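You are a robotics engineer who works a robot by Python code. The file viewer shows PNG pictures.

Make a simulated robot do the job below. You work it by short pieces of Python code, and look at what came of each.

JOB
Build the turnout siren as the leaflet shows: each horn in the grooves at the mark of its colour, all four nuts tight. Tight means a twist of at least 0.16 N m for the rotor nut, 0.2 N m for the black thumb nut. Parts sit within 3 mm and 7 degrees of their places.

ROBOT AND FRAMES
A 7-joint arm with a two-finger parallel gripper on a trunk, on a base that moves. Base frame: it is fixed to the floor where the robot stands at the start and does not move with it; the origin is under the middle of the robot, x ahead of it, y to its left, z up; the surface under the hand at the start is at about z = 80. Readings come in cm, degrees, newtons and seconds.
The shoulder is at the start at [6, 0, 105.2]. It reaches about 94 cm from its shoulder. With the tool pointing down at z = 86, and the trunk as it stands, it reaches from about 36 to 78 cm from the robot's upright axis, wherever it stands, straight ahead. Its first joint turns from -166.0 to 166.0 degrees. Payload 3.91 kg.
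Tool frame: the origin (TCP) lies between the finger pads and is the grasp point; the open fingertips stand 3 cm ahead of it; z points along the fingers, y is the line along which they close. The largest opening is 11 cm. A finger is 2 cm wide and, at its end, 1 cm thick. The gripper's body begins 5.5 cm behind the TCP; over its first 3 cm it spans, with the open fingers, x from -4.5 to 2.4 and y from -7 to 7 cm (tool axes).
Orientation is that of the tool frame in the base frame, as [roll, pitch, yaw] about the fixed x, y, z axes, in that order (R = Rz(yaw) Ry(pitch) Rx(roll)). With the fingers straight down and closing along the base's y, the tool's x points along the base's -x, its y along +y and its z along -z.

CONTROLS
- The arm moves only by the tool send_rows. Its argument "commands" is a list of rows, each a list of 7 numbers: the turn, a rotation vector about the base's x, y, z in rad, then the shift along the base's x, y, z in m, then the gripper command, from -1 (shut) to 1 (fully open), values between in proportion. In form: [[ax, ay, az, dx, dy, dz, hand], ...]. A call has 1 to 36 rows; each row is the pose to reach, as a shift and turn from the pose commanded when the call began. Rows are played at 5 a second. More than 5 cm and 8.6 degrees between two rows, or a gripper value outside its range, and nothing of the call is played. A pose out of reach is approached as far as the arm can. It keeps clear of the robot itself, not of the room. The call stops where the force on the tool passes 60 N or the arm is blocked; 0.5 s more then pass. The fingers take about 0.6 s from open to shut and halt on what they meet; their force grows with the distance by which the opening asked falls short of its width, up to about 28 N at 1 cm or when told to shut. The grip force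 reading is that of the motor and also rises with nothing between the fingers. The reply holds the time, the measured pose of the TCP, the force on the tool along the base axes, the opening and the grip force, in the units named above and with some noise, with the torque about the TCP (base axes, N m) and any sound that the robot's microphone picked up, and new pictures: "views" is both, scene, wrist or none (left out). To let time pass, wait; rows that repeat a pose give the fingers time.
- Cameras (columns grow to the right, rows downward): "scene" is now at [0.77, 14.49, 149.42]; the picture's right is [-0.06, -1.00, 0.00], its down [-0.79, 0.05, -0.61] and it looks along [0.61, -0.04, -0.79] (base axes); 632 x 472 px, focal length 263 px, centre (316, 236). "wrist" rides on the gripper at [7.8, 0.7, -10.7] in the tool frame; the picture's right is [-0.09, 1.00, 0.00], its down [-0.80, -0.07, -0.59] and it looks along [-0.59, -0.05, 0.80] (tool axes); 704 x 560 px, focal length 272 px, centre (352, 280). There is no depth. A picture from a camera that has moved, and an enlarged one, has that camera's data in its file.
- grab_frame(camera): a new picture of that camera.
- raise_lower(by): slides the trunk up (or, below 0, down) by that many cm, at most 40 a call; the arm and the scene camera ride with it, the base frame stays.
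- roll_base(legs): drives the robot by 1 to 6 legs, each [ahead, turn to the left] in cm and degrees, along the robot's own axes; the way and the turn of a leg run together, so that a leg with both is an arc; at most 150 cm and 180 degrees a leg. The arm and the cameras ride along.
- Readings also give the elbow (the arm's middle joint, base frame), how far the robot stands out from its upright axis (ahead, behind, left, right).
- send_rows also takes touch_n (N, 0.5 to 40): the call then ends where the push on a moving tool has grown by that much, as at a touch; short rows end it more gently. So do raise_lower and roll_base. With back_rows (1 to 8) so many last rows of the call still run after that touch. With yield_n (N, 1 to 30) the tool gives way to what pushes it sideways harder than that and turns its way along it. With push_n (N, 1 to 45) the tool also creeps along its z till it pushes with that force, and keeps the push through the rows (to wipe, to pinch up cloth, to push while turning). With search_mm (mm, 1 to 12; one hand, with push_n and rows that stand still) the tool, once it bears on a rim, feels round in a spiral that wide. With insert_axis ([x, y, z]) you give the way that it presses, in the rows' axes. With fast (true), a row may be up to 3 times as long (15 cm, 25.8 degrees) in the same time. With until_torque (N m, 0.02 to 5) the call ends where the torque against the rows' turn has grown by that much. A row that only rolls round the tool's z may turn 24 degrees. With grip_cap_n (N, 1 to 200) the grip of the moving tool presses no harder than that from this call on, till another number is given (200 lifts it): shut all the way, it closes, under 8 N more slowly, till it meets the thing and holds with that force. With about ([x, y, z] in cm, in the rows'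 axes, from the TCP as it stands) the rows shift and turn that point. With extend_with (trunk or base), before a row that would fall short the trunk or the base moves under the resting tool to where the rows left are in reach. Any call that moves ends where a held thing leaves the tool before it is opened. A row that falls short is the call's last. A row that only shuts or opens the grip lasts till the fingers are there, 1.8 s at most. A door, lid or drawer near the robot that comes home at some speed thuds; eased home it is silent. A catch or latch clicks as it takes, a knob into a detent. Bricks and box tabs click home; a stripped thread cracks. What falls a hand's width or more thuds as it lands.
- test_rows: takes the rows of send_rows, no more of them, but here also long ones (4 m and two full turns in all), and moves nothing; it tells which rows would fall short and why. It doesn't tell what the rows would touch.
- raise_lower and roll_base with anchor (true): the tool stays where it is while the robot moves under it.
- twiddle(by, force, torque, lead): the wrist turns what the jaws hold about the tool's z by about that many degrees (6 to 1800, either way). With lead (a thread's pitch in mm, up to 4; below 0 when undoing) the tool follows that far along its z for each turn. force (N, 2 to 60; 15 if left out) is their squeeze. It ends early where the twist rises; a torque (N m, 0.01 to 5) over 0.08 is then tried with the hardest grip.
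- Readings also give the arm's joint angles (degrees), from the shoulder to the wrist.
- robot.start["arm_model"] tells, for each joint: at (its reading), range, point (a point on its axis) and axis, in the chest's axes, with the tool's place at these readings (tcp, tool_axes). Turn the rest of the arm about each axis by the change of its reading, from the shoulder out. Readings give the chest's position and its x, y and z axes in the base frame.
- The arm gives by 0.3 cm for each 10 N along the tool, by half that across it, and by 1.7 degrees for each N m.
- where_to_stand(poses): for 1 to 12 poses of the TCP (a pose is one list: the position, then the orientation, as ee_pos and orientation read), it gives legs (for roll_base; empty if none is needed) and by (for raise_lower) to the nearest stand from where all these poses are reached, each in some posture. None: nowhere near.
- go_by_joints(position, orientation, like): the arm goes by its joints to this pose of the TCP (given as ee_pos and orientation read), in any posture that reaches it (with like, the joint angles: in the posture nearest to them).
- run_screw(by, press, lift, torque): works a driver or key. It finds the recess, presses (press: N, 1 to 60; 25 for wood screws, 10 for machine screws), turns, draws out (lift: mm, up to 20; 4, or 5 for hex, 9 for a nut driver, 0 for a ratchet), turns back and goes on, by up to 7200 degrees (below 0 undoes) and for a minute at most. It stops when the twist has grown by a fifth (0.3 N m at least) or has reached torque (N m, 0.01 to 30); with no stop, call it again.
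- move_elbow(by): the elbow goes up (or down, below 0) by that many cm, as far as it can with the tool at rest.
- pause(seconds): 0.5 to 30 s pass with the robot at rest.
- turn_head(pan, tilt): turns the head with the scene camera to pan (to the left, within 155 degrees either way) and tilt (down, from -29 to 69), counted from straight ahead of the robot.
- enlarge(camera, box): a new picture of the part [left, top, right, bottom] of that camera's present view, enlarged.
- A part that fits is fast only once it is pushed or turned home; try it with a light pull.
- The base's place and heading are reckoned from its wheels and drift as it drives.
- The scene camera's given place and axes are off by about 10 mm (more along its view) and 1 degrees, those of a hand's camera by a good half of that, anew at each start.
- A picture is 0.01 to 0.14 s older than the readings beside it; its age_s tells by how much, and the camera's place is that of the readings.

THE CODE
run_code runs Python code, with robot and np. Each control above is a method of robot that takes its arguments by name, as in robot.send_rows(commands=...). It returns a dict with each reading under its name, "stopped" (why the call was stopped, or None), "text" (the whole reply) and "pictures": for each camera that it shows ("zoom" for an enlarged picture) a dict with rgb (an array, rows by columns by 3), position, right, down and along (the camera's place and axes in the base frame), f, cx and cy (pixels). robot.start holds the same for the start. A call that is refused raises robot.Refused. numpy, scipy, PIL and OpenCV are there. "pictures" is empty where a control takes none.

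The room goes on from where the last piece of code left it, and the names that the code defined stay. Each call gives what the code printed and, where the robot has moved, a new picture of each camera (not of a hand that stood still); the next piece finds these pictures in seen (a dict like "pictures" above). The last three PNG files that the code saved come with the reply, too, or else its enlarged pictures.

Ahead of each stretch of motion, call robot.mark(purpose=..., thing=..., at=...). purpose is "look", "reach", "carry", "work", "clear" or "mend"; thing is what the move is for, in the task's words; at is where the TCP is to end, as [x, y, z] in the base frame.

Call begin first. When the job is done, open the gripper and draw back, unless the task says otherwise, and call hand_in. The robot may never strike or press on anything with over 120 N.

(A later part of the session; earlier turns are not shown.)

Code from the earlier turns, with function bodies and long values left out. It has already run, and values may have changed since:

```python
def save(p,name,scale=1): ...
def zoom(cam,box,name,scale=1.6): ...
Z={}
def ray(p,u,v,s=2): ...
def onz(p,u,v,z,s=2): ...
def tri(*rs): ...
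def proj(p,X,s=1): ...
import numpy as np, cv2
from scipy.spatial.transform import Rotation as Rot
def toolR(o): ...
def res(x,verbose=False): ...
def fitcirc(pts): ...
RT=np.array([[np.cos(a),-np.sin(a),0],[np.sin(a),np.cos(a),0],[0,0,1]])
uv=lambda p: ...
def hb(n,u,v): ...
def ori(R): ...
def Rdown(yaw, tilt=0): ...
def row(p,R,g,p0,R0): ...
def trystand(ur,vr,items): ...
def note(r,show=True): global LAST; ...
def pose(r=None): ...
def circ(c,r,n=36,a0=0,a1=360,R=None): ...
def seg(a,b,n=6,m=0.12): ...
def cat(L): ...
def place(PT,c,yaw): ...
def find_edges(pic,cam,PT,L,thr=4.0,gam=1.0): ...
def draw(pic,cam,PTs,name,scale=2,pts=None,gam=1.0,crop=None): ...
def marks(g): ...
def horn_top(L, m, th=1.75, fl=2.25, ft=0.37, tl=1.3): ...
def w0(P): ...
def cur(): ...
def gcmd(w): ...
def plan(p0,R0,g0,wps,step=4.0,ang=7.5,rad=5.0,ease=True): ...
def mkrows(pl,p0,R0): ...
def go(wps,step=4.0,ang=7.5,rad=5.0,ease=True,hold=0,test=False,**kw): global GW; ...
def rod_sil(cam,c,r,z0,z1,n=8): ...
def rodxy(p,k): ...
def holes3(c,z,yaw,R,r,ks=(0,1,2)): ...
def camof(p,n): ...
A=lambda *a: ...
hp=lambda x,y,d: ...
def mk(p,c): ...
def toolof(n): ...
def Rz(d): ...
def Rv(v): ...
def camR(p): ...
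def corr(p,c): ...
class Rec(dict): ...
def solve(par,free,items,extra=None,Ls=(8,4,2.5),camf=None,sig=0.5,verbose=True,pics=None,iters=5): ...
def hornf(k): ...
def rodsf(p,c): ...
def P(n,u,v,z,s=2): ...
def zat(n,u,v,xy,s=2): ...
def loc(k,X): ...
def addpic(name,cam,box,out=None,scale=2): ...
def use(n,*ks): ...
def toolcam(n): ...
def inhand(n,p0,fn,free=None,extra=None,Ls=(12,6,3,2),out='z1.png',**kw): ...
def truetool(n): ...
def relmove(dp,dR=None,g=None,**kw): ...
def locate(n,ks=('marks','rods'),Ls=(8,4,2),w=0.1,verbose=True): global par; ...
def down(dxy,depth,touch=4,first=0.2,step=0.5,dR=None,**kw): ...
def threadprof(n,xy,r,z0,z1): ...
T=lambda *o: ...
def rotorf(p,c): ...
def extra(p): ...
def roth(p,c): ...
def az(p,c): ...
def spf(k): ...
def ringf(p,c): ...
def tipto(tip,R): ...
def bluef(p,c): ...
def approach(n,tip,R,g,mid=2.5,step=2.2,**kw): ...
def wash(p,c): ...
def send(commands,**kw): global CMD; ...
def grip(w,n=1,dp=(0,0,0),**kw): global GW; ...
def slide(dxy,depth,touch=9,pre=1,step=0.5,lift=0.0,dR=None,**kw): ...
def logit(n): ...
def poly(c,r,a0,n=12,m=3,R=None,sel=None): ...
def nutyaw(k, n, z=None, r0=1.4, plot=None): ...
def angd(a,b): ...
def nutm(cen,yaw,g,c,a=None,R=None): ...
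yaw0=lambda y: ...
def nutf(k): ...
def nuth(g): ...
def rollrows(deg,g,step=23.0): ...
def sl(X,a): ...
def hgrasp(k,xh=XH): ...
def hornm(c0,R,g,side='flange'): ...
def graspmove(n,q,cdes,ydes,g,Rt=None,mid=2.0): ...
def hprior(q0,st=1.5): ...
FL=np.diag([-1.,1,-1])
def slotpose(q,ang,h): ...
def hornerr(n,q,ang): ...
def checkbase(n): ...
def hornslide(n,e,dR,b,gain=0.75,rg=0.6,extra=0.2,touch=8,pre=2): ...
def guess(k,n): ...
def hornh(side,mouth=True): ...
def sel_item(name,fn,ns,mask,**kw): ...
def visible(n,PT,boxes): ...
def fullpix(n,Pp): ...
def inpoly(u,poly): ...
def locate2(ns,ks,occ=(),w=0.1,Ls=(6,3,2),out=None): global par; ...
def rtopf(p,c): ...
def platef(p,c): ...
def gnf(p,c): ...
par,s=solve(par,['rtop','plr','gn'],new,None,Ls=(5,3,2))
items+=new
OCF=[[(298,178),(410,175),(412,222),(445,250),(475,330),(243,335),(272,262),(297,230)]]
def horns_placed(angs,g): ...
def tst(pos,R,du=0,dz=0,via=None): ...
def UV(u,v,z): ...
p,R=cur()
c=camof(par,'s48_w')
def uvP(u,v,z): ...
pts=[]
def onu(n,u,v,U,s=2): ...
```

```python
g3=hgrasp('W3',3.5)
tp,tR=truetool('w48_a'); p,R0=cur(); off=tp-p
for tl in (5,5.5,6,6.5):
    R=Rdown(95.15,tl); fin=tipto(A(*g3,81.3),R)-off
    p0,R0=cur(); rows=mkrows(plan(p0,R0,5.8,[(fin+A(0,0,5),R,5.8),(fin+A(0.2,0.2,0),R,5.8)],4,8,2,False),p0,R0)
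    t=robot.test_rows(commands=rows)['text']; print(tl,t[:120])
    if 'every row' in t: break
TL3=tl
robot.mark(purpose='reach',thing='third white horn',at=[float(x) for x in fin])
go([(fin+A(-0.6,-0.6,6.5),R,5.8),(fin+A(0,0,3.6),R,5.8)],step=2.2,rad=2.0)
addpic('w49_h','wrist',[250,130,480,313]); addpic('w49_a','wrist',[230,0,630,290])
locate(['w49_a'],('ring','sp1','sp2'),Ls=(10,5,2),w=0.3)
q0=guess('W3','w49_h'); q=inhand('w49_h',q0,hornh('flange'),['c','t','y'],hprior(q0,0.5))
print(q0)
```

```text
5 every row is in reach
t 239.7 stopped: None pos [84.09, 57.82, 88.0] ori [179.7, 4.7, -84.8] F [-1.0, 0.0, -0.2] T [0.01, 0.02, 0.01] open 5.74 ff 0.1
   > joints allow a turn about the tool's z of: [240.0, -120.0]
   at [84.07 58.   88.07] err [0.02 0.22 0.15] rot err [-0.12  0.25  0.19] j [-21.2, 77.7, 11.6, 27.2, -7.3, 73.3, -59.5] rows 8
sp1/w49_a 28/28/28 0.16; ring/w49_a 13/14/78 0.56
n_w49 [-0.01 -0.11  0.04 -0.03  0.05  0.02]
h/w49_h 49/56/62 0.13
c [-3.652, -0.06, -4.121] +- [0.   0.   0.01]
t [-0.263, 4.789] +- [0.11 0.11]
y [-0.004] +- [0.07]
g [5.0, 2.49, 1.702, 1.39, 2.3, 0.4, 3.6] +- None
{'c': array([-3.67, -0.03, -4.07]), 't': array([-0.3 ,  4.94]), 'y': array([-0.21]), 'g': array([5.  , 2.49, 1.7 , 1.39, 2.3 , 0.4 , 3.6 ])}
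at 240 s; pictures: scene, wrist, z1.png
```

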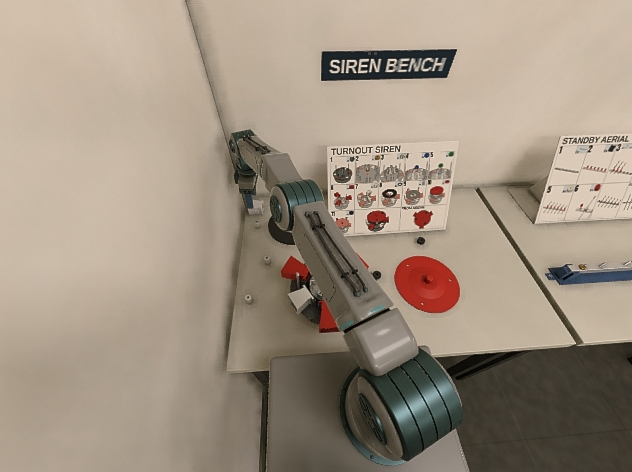

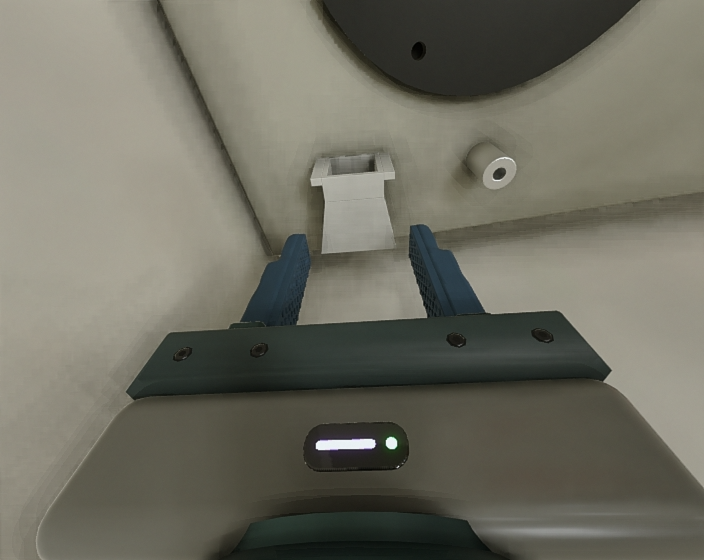

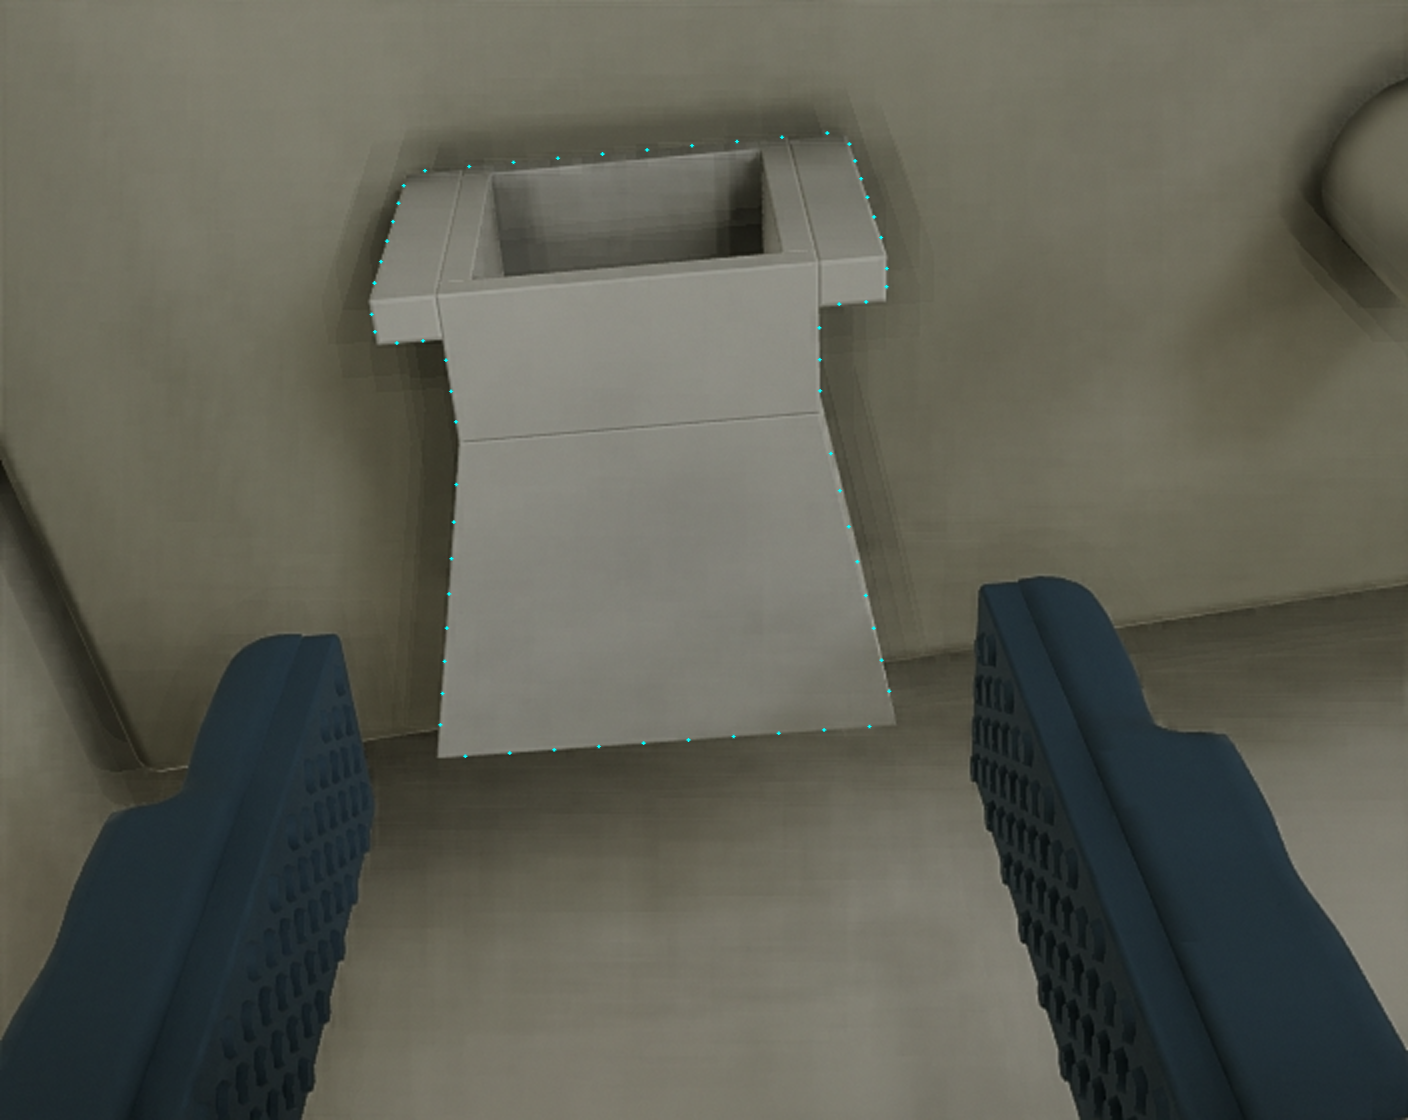

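```python
tp,tR=truetool('w49_h'); p,R=cur()
Rh=tR@Rv([*q['t'],0])@Rz(q['y'][0]); o=tp+tR@q['c']
tipd=o+Rh@A(3.5,0,-2.3); tipn=tp+tR@A(0,0,-3); d=tipd-tipn; print(d)
robot.mark(purpose='reach',thing='third white horn',at=[float(x) for x in p+d])
go([(p+[d[0],d[1],d[2]+2],R,5.8),(p+d,R,5.8)],step=2.0,rad=1.0,touch_n=10)
addpic('w50_h','wrist',[230,100,490,330])
q0=dict(q); q0['c']=q['c']-tR.T@d
q=inhand('w50_h',q0,hornh('flange',False),['c','t','y'],hprior(q0,0.5))
```

```text
[ 0.05 -0.03 -3.72]
t 241.8 stopped: None pos [84.14, 57.63, 84.2] ori [179.7, 4.7, -84.8] F [0.1, -0.4, 0.7] T [0.01, -0.03, 0.0] open 5.74 ff 0.0
   > joints allow a turn about the tool's z of: [240.0, -120.0]
   at [84.1  57.54 84.07] err [-0.02 -0.43 -0.28] rot err [-0.14  0.02 -0.07] j [-21.1, 81.1, 11.5, 26.4, -7.4, 70.8, -60.0] rows 5
h/w50_h 30/35/52 0.37
c [-3.215, 0.007, -0.834] +- [0.01 0.01 0.02]
t [-0.767, 4.625] +- [0.27 0.13]
y [-0.146] +- [0.1]
g [5.0, 2.49, 1.702, 1.39, 2.3, 0.4, 3.6] +- None
at 242 s; pictures: scene, wrist, z1.png
```

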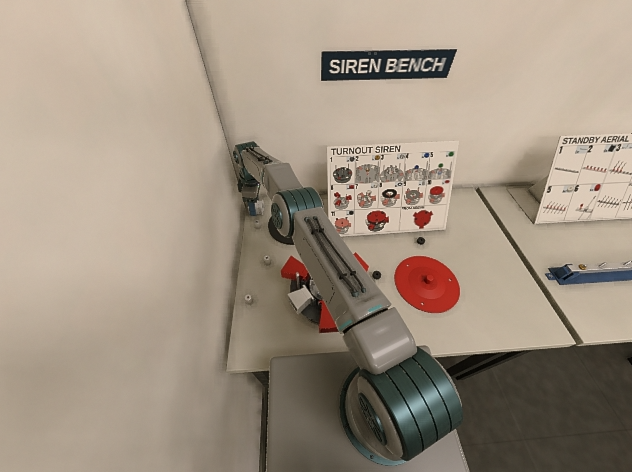

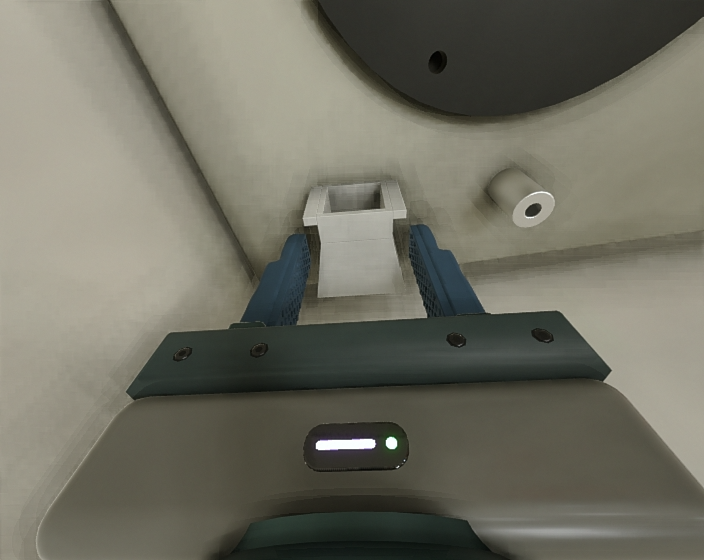

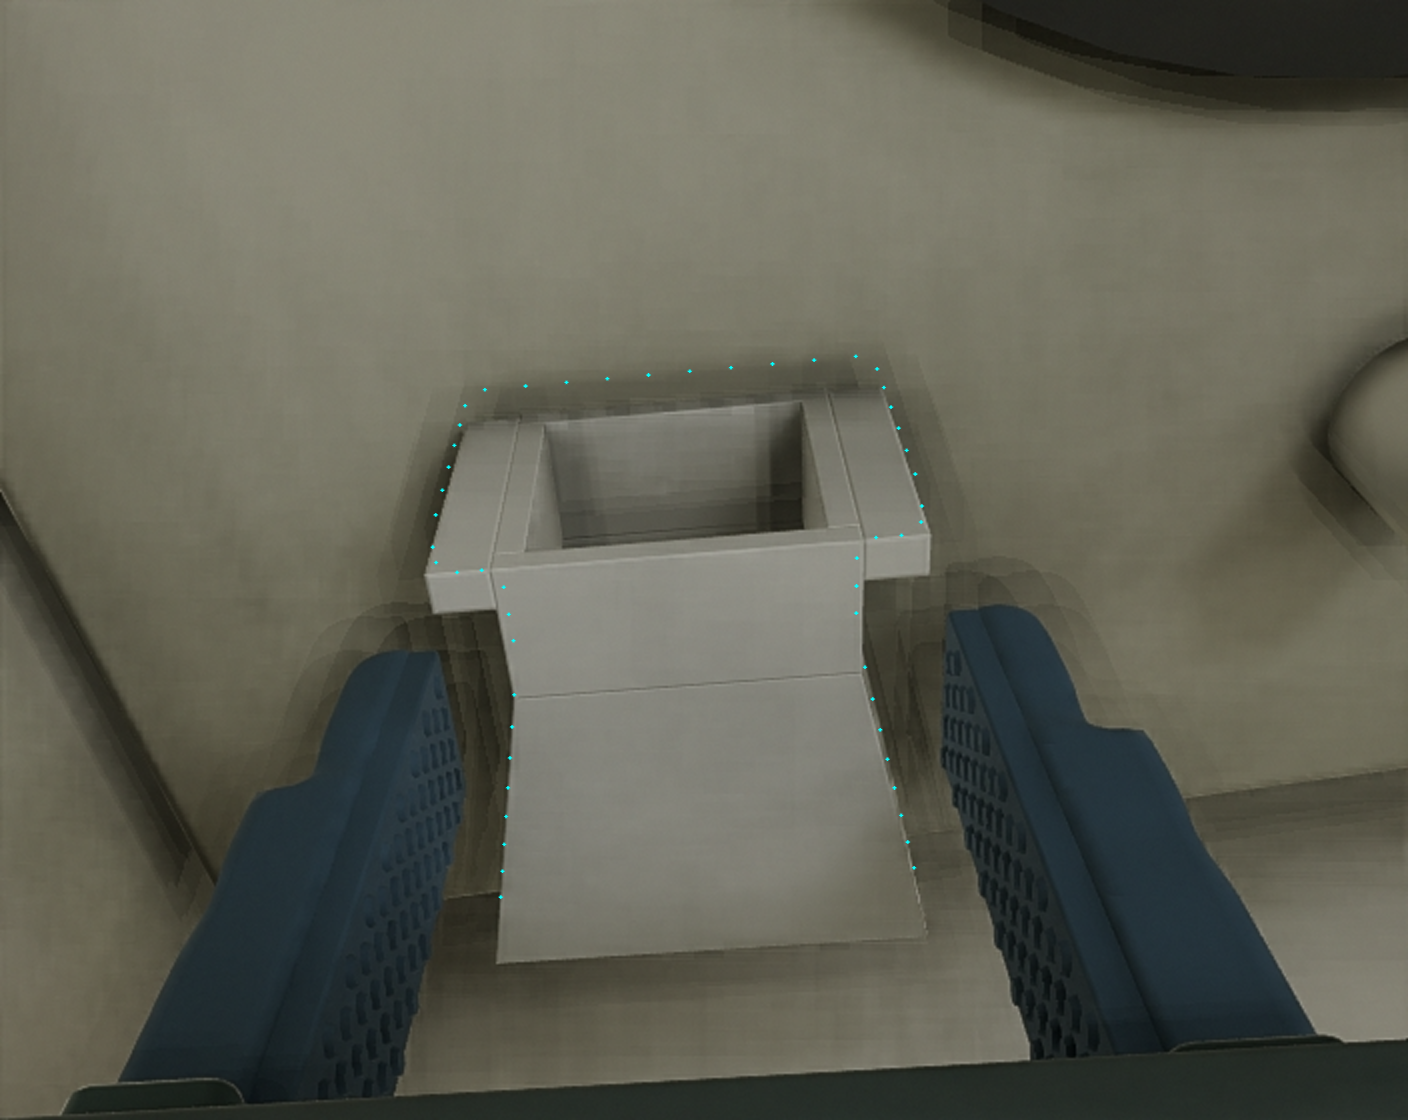

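```python
q0=dict(q); q0['c']=A(-2.95,0,-0.45); q0['t']=A(-0.3,4.8)
q=inhand('w50_h',q0,hornh('flange'),['c','t','y'],hprior(q0,0.5),Ls=(8,4,2))
Rq=Rv([*q['t'],0])@Rz(q['y'][0]); print('tip in horn frame',Rq.T@(A(0,0,-3)-q['c']))
```

```text
h/w50_h 51/60/62 0.13
c [-3.05, 0.004, -0.288] +- [0.01 0.   0.01]
t [-0.245, 4.649] +- [0.12 0.1 ]
y [-0.012] +- [0.08]
g [5.0, 2.49, 1.702, 1.39, 2.3, 0.4, 3.6] +- None
tip in horn frame [ 3.26  0.01 -2.46]
at 242 s; pictures: z1.png
```

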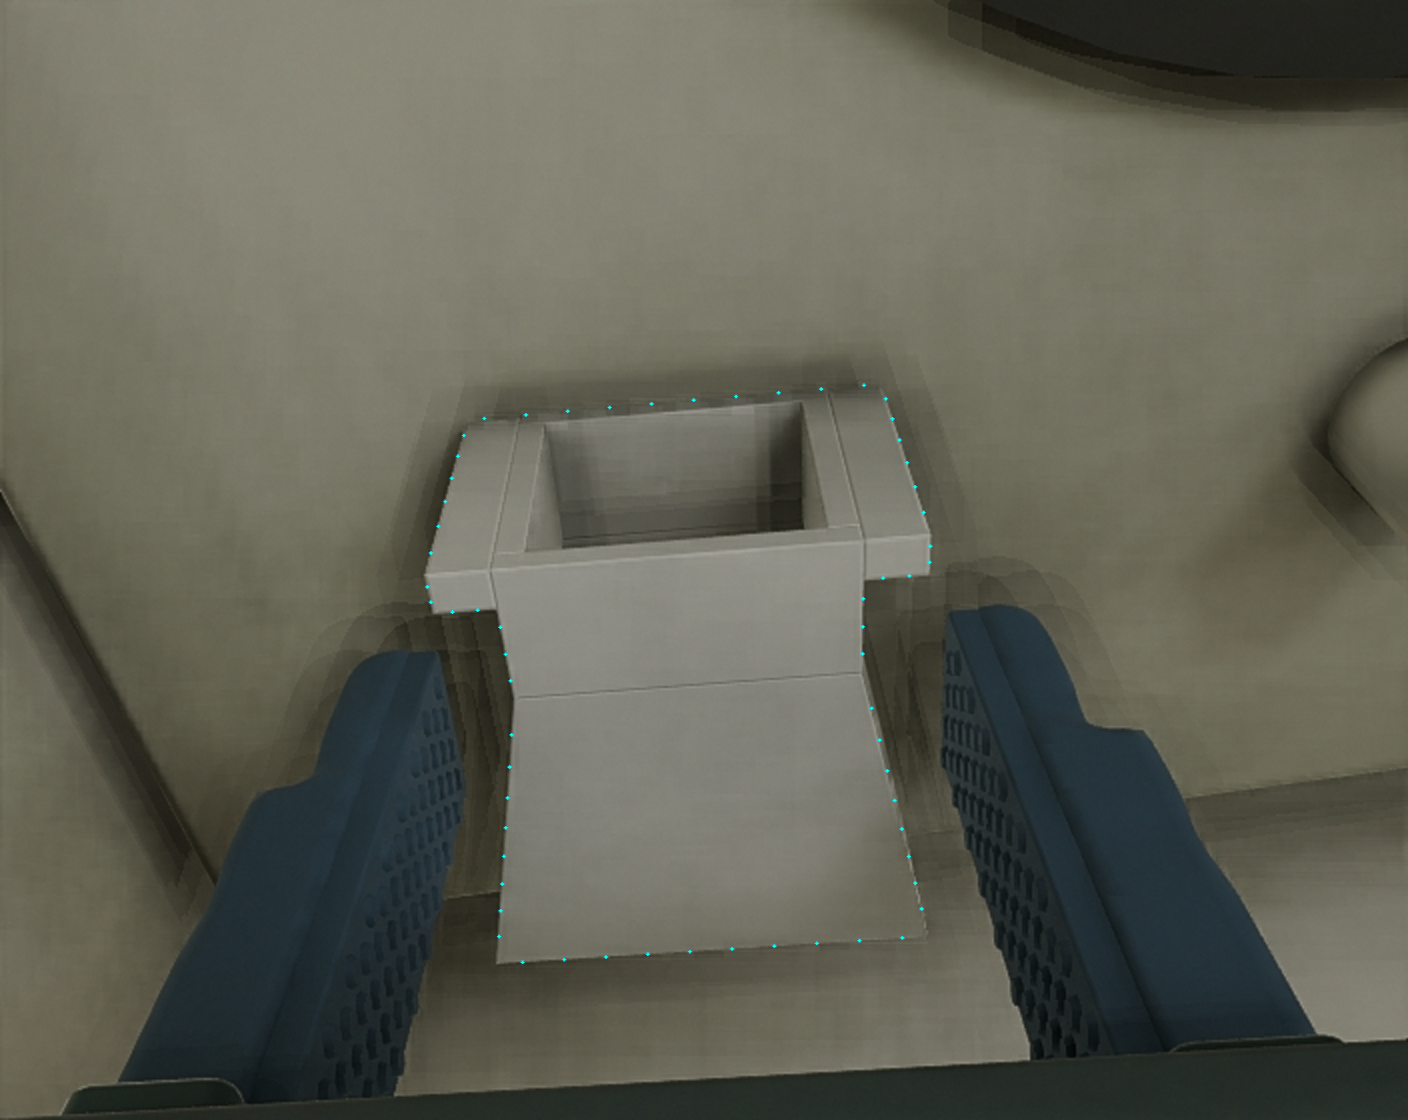

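```python
robot.mark(purpose='reach',thing='third white horn',at=[84.1,57.8,84.2])
r=send([[0,0,0,0,0.002,0.001,gcmd(5.4)],[0,0,0,0,0.002,0.001,gcmd(5.0)],[0,0,0,0,0.002,0.001,-1]]); GW=0; note(r)
addpic('w51_h','wrist',[230,100,490,330])
q0=dict(q); q0['c']=q['c']+A(-0.2,0,-0.1)
q=inhand('w51_h',q0,hornh('flange'),['c','t','y'],hprior(q0,1.5),Ls=(8,4,2))
Rq=Rv([*q['t'],0])@Rz(q['y'][0]); print('tip in horn frame',Rq.T@(A(0,0,-3)-q['c']))
```

```text
t 243.3 stopped: None pos [84.08, 57.89, 84.29] ori [-179.8, 4.8, -84.7] F [-0.3, -0.4, 0.7] T [-0.02, 0.01, 0.0] open 4.6 ff 27.8
   > mean force: [-0.01, -0.19, 0.1]
   > joints allow a turn about the tool's z of: [240.0, -120.0]
h/w51_h 55/61/62 0.13
c [-3.388, 0.052, -0.4] +- [0.   0.   0.01]
t [0.141, 4.514] +- [0.12 0.1 ]
y [-0.589] +- [0.07]
g [5.0, 2.49, 1.702, 1.39, 2.3, 0.4, 3.6] +- None
tip in horn frame [ 3.58 -0.02 -2.33]
at 243 s; pictures: scene, wrist, z1.png
```

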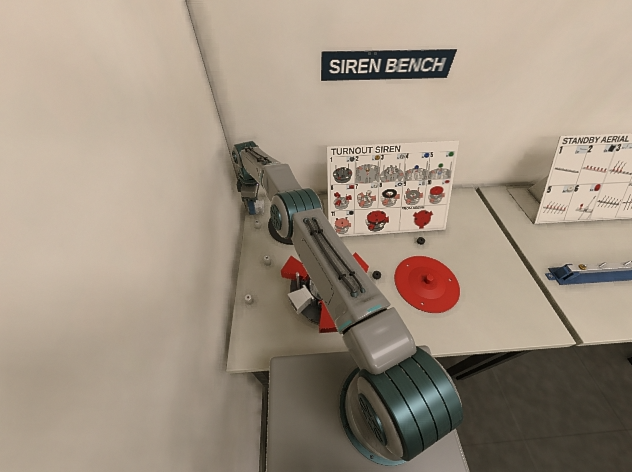

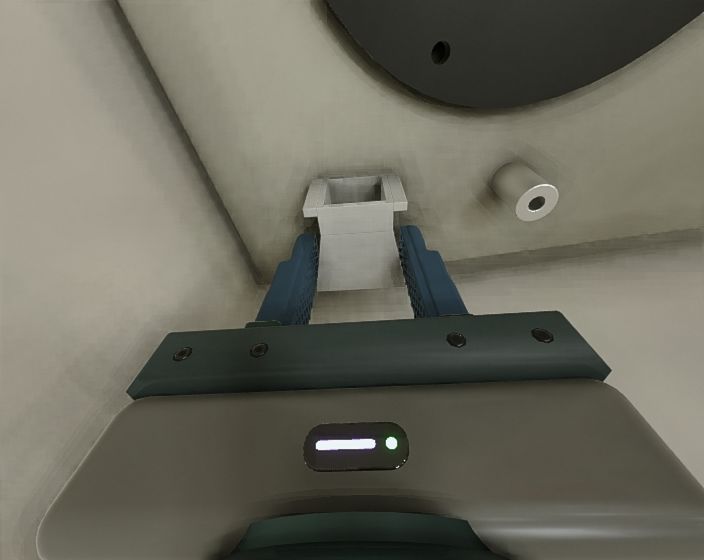

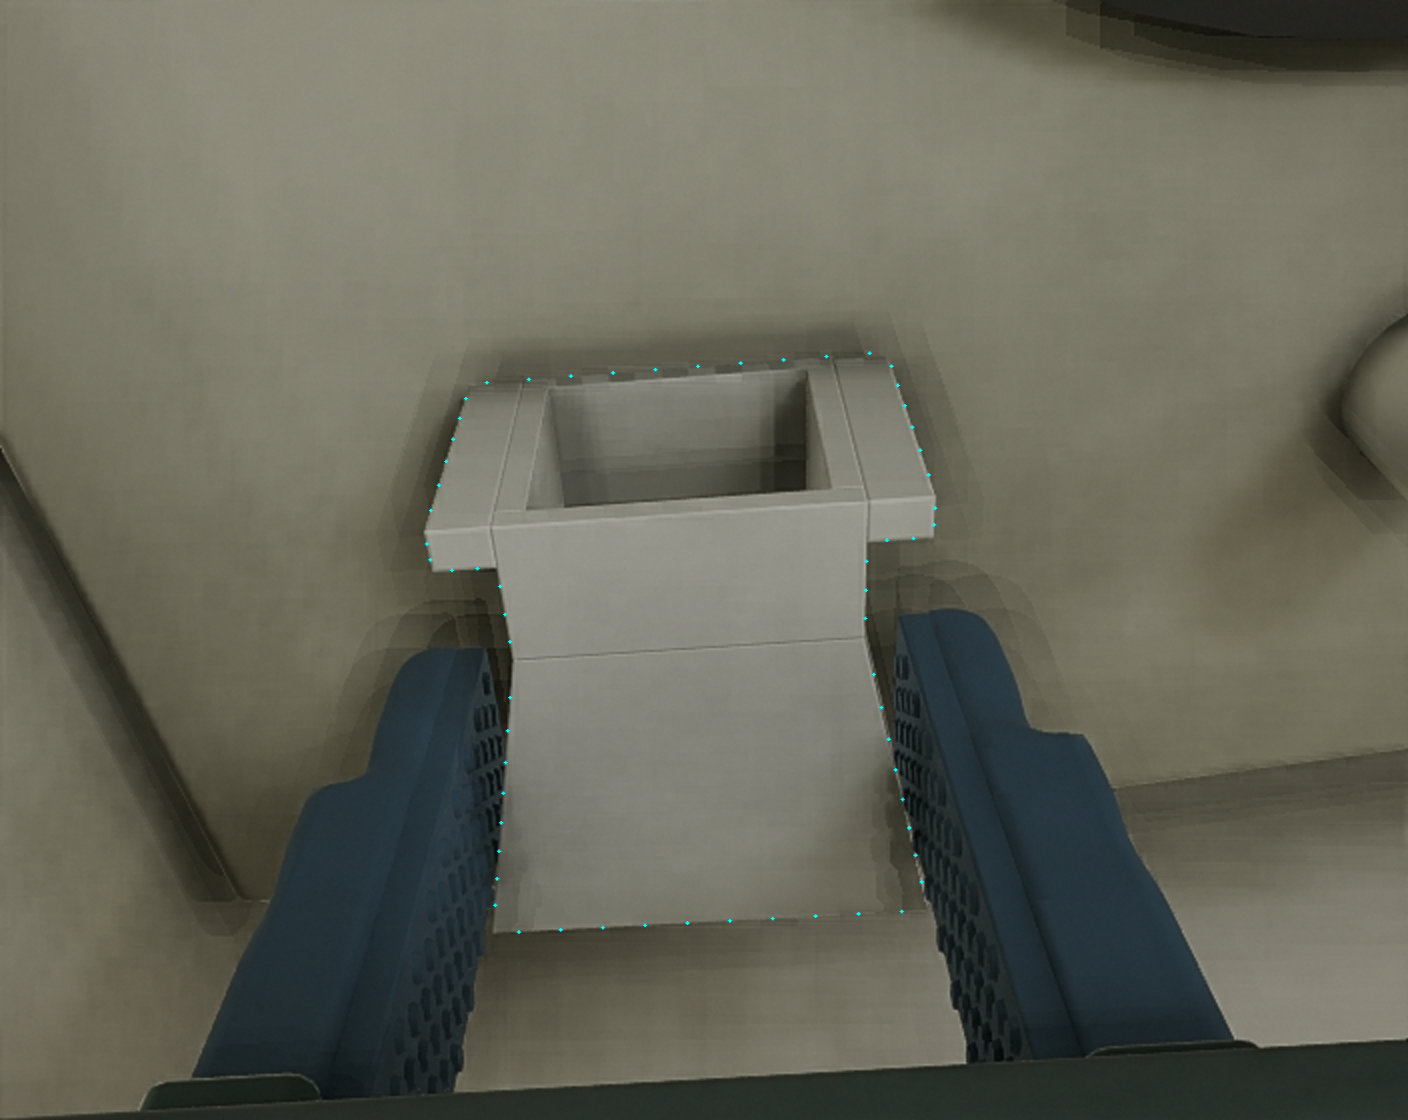

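```python
def tst(pos,R,du=0,dz=0):
    hd=np.radians(10.0); sh=A(du*np.cos(hd),du*np.sin(hd),dz)
    p0,R0=cur(); wps=[(p0+A(-6,-6,10),R0,5.6)]+[(np.array(pos)-sh+A(0,0,8),R,5.6),(np.array(pos)-sh,R,5.6)]
    rows=mkrows(plan(p0,R0,5.6,wps,8,15,3,False),p0,R0)
    return robot.test_rows(commands=rows)['text']
for du in (-9.5,-8.5,-7.5,-6.5,-5):
    out=[]
    for nm,xy,tipz,R in (('sp1',par['sp1'][:2],81.0,Rdown(100,0)),('sp1t',par['sp1'][:2],81.0,Rdown(100,4)),('sp3',par['sp3'][:2],81.0,Rdown(100,0)),('rodA',rodxy(par,2),91.5,Rdown(10)),('rodA100',rodxy(par,2),91.5,Rdown(100)),('blk1',par['blk1'][:2],80.4,Rdown(7))):
        t=tst(tipto(A(*xy,tipz),R),R,du,0); out.append(nm+':'+('ok' if 'every row' in t else t[:100]))
    print(du,out)
```

```text
-9.5 ['sp1:would fall short: row 4 (row 4: the arm is stretched; short by 1.1 cm and 0.0 degrees; no clear post', 'sp1t:ok', 'sp3:ok', 'rodA:ok', 'rodA100:ok', 'blk1:ok']
-8.5 ['sp1:ok', 'sp1t:ok', 'sp3:ok', 'rodA:ok', 'rodA100:ok', 'blk1:ok']
-7.5 ['sp1:ok', 'sp1t:ok', 'sp3:ok', 'rodA:ok', 'rodA100:ok', 'blk1:ok']
-6.5 ['sp1:ok', 'sp1t:ok', 'sp3:ok', 'rodA:ok', 'rodA100:ok', 'blk1:ok']
-5 ['sp1:ok', 'sp1t:ok', 'sp3:ok', 'rodA:ok', 'rodA100:ok', 'blk1:ok']
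at 243 s; pictures: scene, wrist
```

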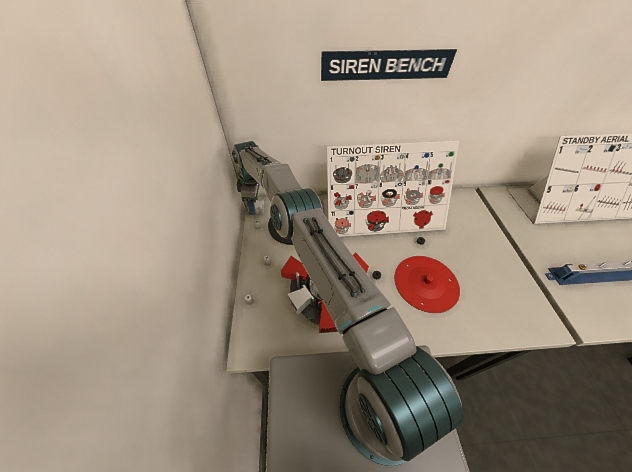

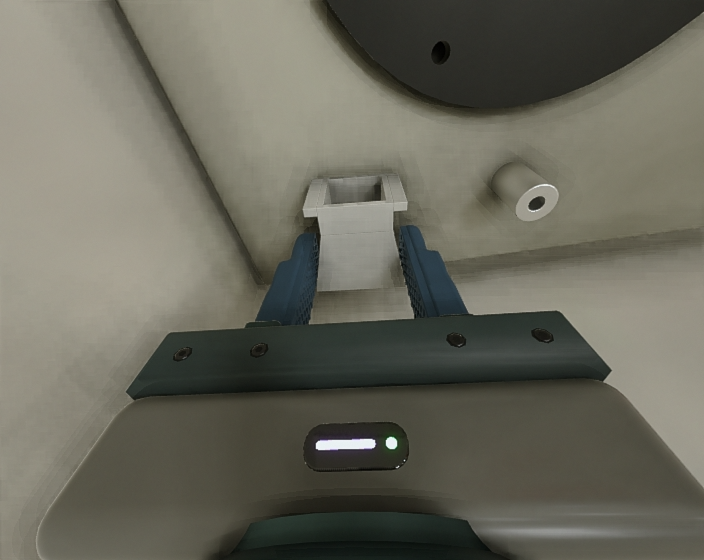

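```python
ph,Rh_=slotpose(q,0,3.6); print(ph,uv(ph))
robot.mark(purpose='carry',thing='third white horn',at=[float(x) for x in slotpose(q,0,0)[0]])
p,R=cur()
go([(p+RT@A(-0.8,-0.8,5.5),R,0,2.0),(UV(85,33,96),Rdown(60,4.6),0,5),(UV(76.5,22.5,98),Rdown(12,4.5),0)],step=4.0,ang=7.5)
r=note(robot.roll_base(legs=[[-7.5,0]])); print(r['robot x, y, heading'])
addpic('w52_h','wrist',[230,100,490,330]); addpic('w52_m','wrist',[130,0,620,340],out='z0.png')
```

```text
[60.67 30.06 94.08] [64.97 19.07 94.08]
t 246.6 stopped: None pos [71.27, 35.3, 97.84] ori [-179.8, 4.4, -168.3] F [0.1, -0.5, -0.6] T [-0.02, -0.03, -0.03] open 4.6 ff 27.8
   > joints allow a turn about the tool's z of: [210.0, -230.0]
   at [71.37 35.26 97.86] err [-0.06 -0.18 -0.14] rot err [-0.17 -0.06 -0.22] j [-20.3, 30.2, -9.5, 104.6, 5.7, 41.4, 6.6] rows 15
t 247.9 stopped: None pos [63.72, 34.0, 97.93] ori [-179.8, 4.3, -168.0] F [-0.4, -0.6, -0.5] T [0.0, 0.0, -0.01] open 4.6 ff 27.9
[10.52, 13.0, 10.0]
at 248 s; pictures: scene, wrist, z0.png
```

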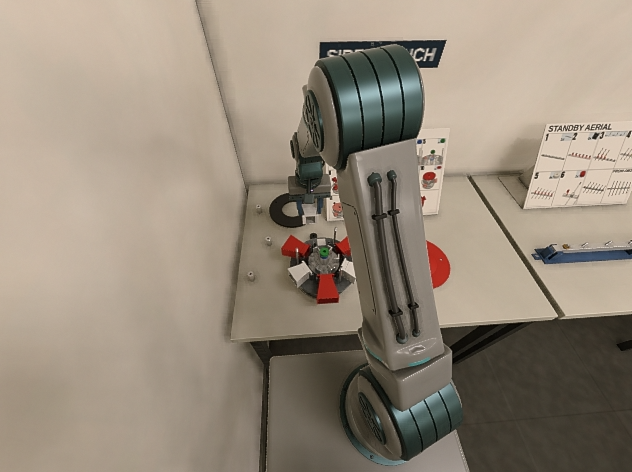

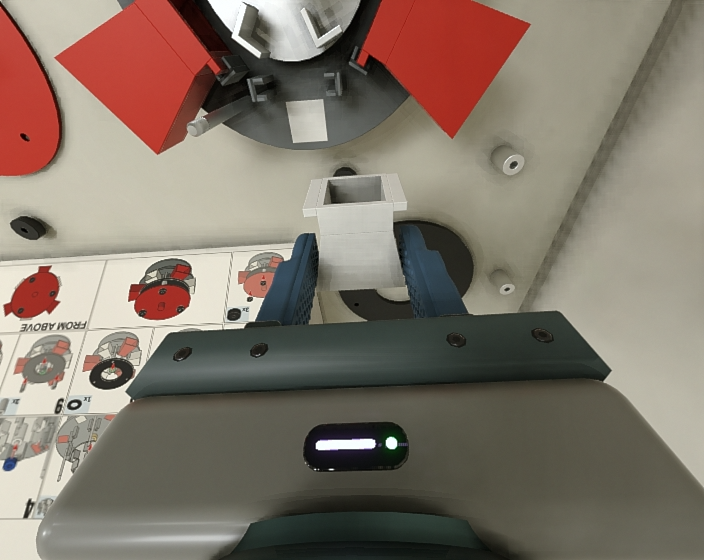

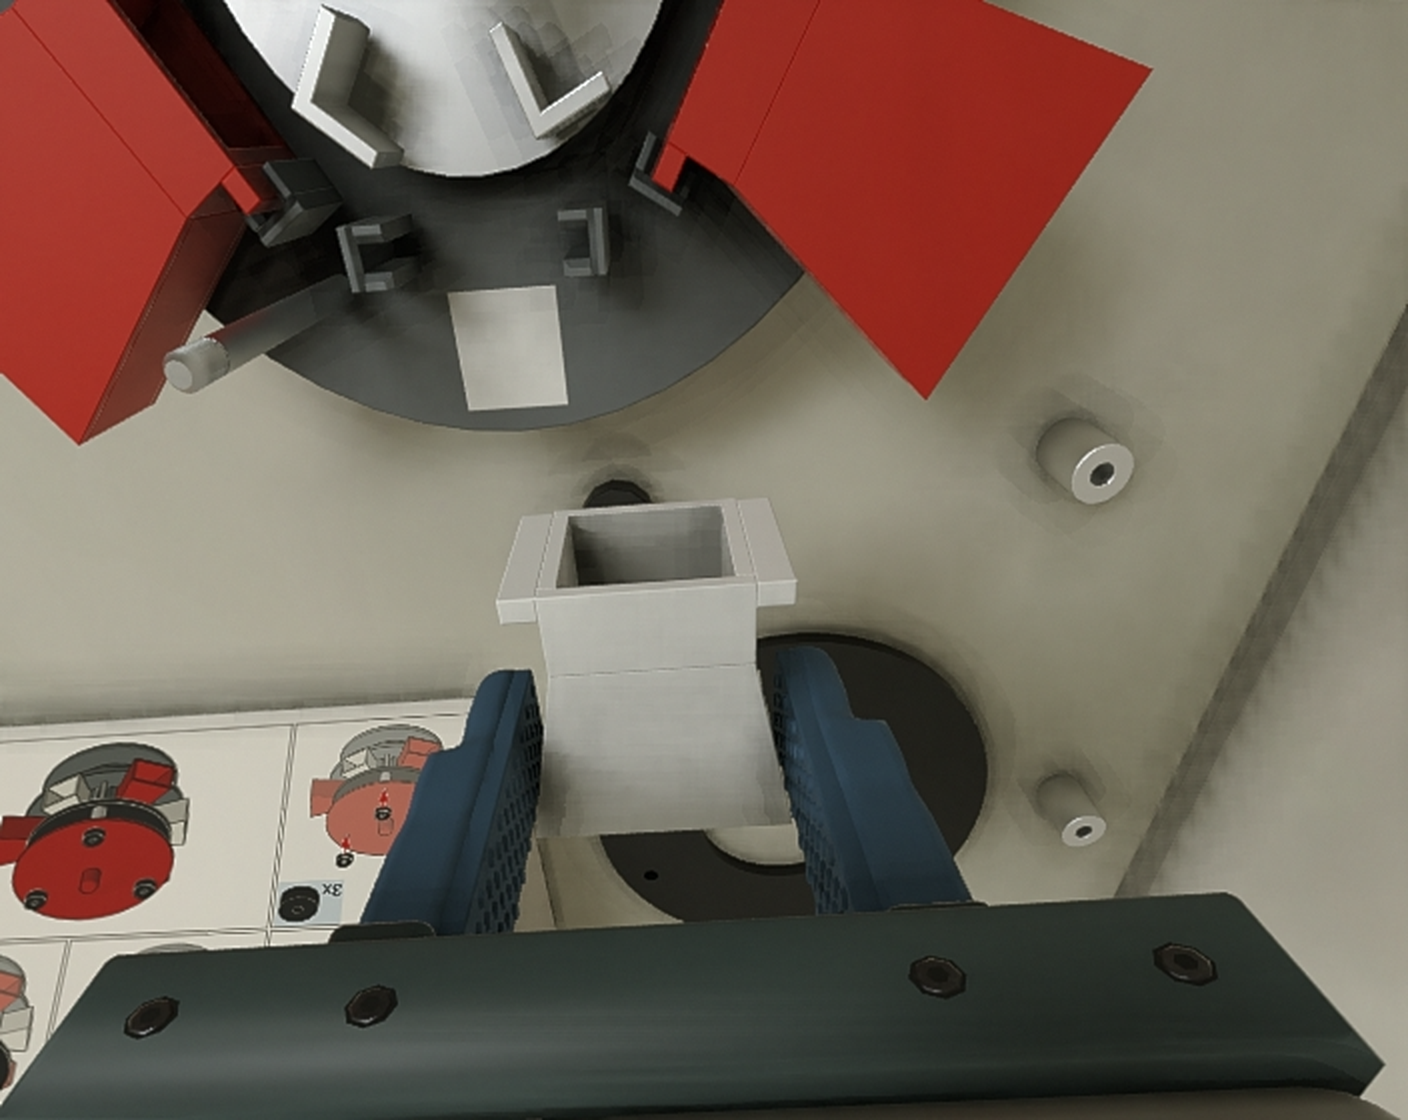

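```python
addpic('w52_l','wrist',[0,0,352,280])
locate2(['w52_m','w52_l'],('marks','plate','reds','rtop','sp1','sp2','lid','lidh','blk1'),OCF,w=0.3,Ls=(10,5,2),out='z0.png')
q=inhand('w52_h',q,hornh('flange'),['c','t','y'],hprior(q,1.5),Ls=(6,3,2))
tp,tR=truetool('w52_m'); p,R=cur(); print(tp-p, np.degrees(Rot.from_matrix(tR@FL@R.T).as_rotvec()))
```

```text
marks/w52_m 26/26/120 0.08; marks/w52_l 25/26/120 0.06; lidh/w52_l 14/14/42 0.14; lid/w52_l 12/12/40 0.13; blk1/w52_l 30/30/30 0.21; sp1/w52_m 28/28/28 0.24; sp2/w52_m 28/28/28 0.17; rtop/w52_m 8/9/30 0.21; rtop/w52_l 10/10/30 0.26; plate/w52_m 18/19/72 0.38; plate/w52_l 12/13/72 0.32; reds/w52_m 10/13/78 0.29
n_w52 [-0.04 -0.01  0.12 -0.09 -0.07 -0.04] [0.   0.01 0.01 0.02 0.01 0.01]
h/w52_h 56/58/62 0.21
c [-3.386, 0.044, -0.435] +- [0.01 0.   0.01]
t [-0.123, 4.202] +- [0.12 0.11]
y [-0.654] +- [0.08]
g [5.0, 2.49, 1.702, 1.39, 2.3, 0.4, 3.6] +- None
[ 0.09 -0.05 -0.08] [-0.06 -0.1  -0.01]
at 248 s; pictures: z0.png, z1.png
```

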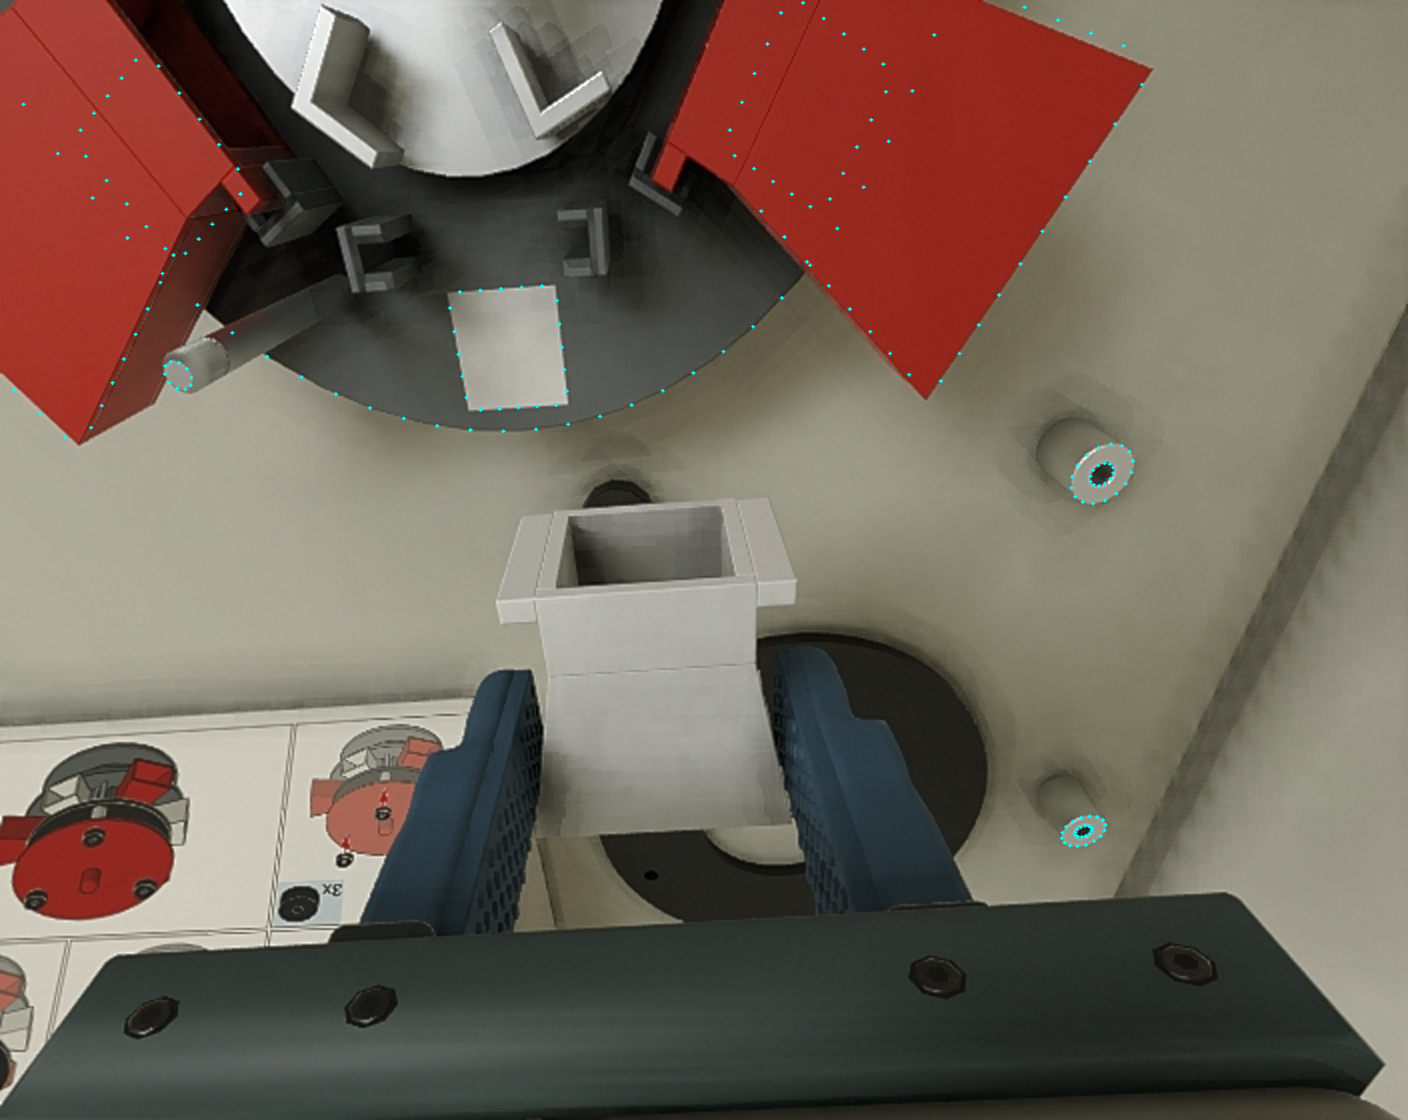

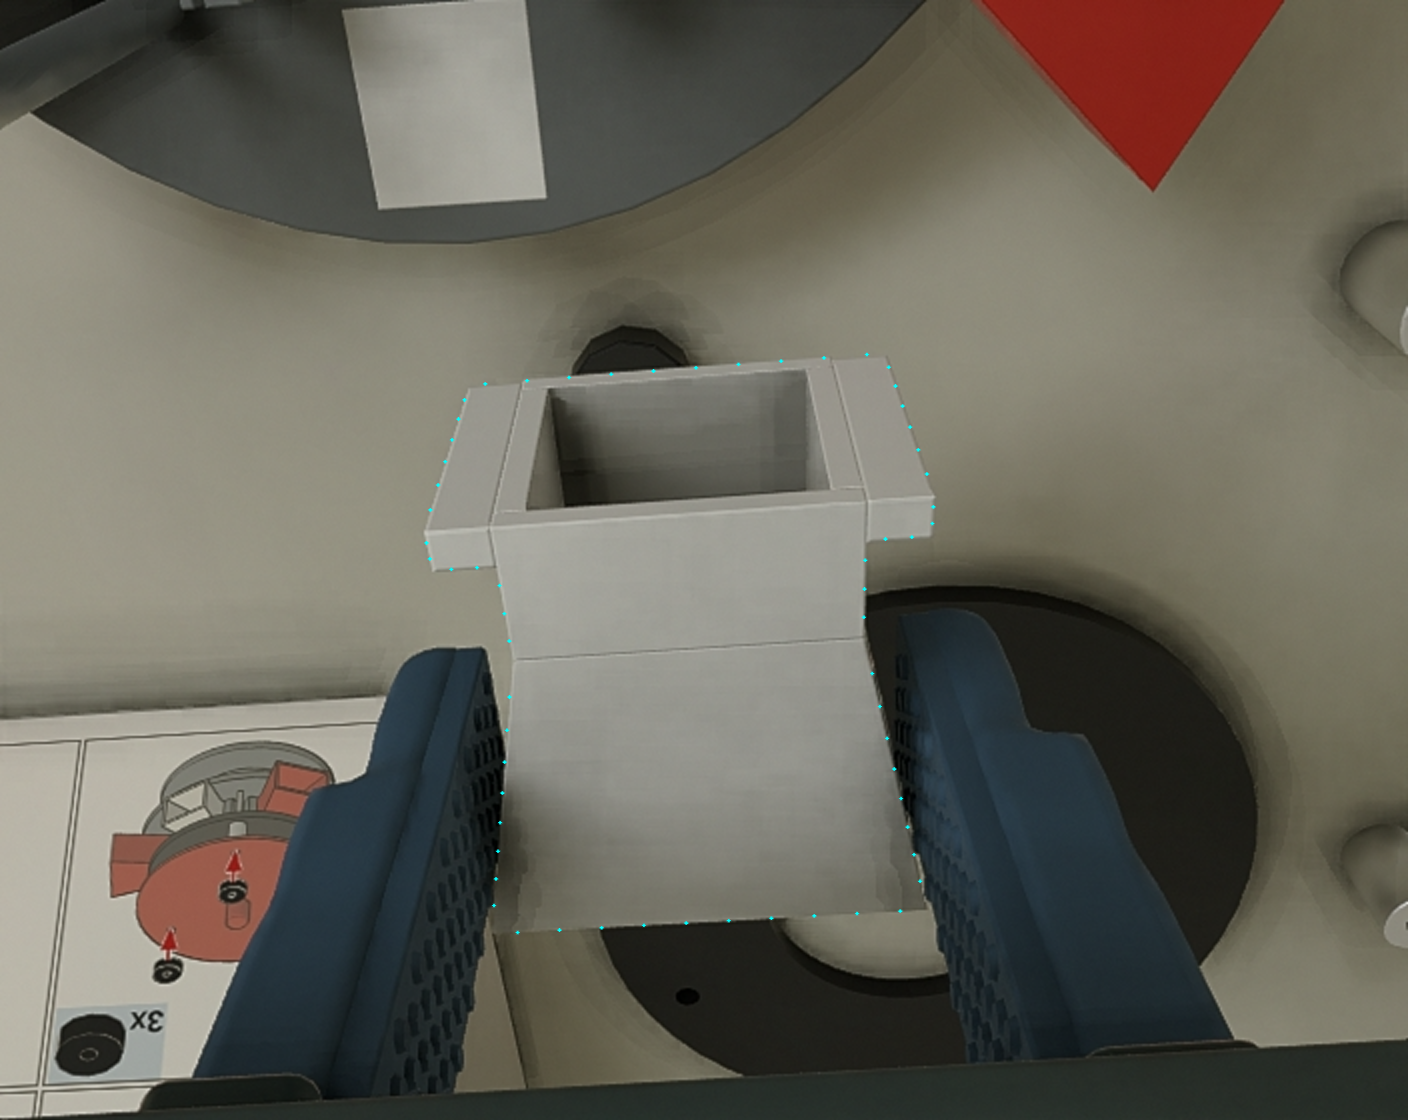

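```python
ph,Rh_=slotpose(q,0,3.6); off=tp-p
robot.mark(purpose='carry',thing='third white horn',at=[float(x) for x in slotpose(q,0,0)[0]-off])
go([(ph-off+A(0.3,0.1,2.4),Rh_,0),(ph-off,Rh_,0)],step=2.2,rad=1.5)
addpic('w53_h','wrist',[230,100,490,330]); addpic('w53_m','wrist',[130,0,620,340]); addpic('w53_l','wrist',[0,0,352,280])
locate2(['w53_m','w53_l','w53_h'],('plate','rtop','gn','sp1','sp2','lid','lidh','blk1'),OCF,w=0.2,Ls=(8,4,2),out='z0.png')
q=inhand('w53_h',q,hornh('flange'),['c','t','y'],hprior(q,0.5),Ls=(4,2))
e,dR,b=hornerr('w53_h',q,0)
```

```text
t 249.4 stopped: None pos [60.53, 29.86, 94.04] ori [-179.8, 3.9, -169.0] F [-0.1, 0.8, -0.6] T [0.0, 0.0, -0.04] open 4.6 ff 27.9
   > joints allow a turn about the tool's z of: [220.0, -230.0]
   at [60.73 29.97 94.15] err [ 0.15 -0.14 -0.02] rot err [-0.28  0.14  0.02] j [-17.3, 29.3, -9.0, 114.4, 6.6, 32.9, 3.4] rows 6
lidh/w53_l 14/14/42 0.30; lid/w53_l 16/16/40 0.11; blk1/w53_l 5/7/30 0.18; sp2/w53_m 28/28/28 0.20; rtop/w53_m 6/8/30 0.13; rtop/w53_l 8/10/30 0.14; rtop/w53_h 8/9/30 0.13; plate/w53_m 17/17/63 0.36; plate/w53_l 7/8/63 0.53; plate/w53_h 8/8/63 0.43; gn/w53_m 28/28/36 0.22; gn/w53_l 16/16/36 0.26
n_w53 [ 0.11 -0.03  0.07 -0.01 -0.04  0.04] [0.   0.01 0.   0.02 0.01 0.01]
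h/w53_h 56/59/62 0.14
c [-3.393, 0.047, -0.409] +- [0.01 0.   0.01]
t [0.144, 4.374] +- [0.11 0.1 ]
y [-0.704] +- [0.07]
g [5.0, 2.49, 1.702, 1.39, 2.3, 0.4, 3.6] +- None
flange foot: radial 0.040 lateral -0.003 height 3.623 roll,pitch,yaw [ 0.01  0.35 -0.08]
at 249 s; pictures: scene, wrist, z0.png, z1.png
```

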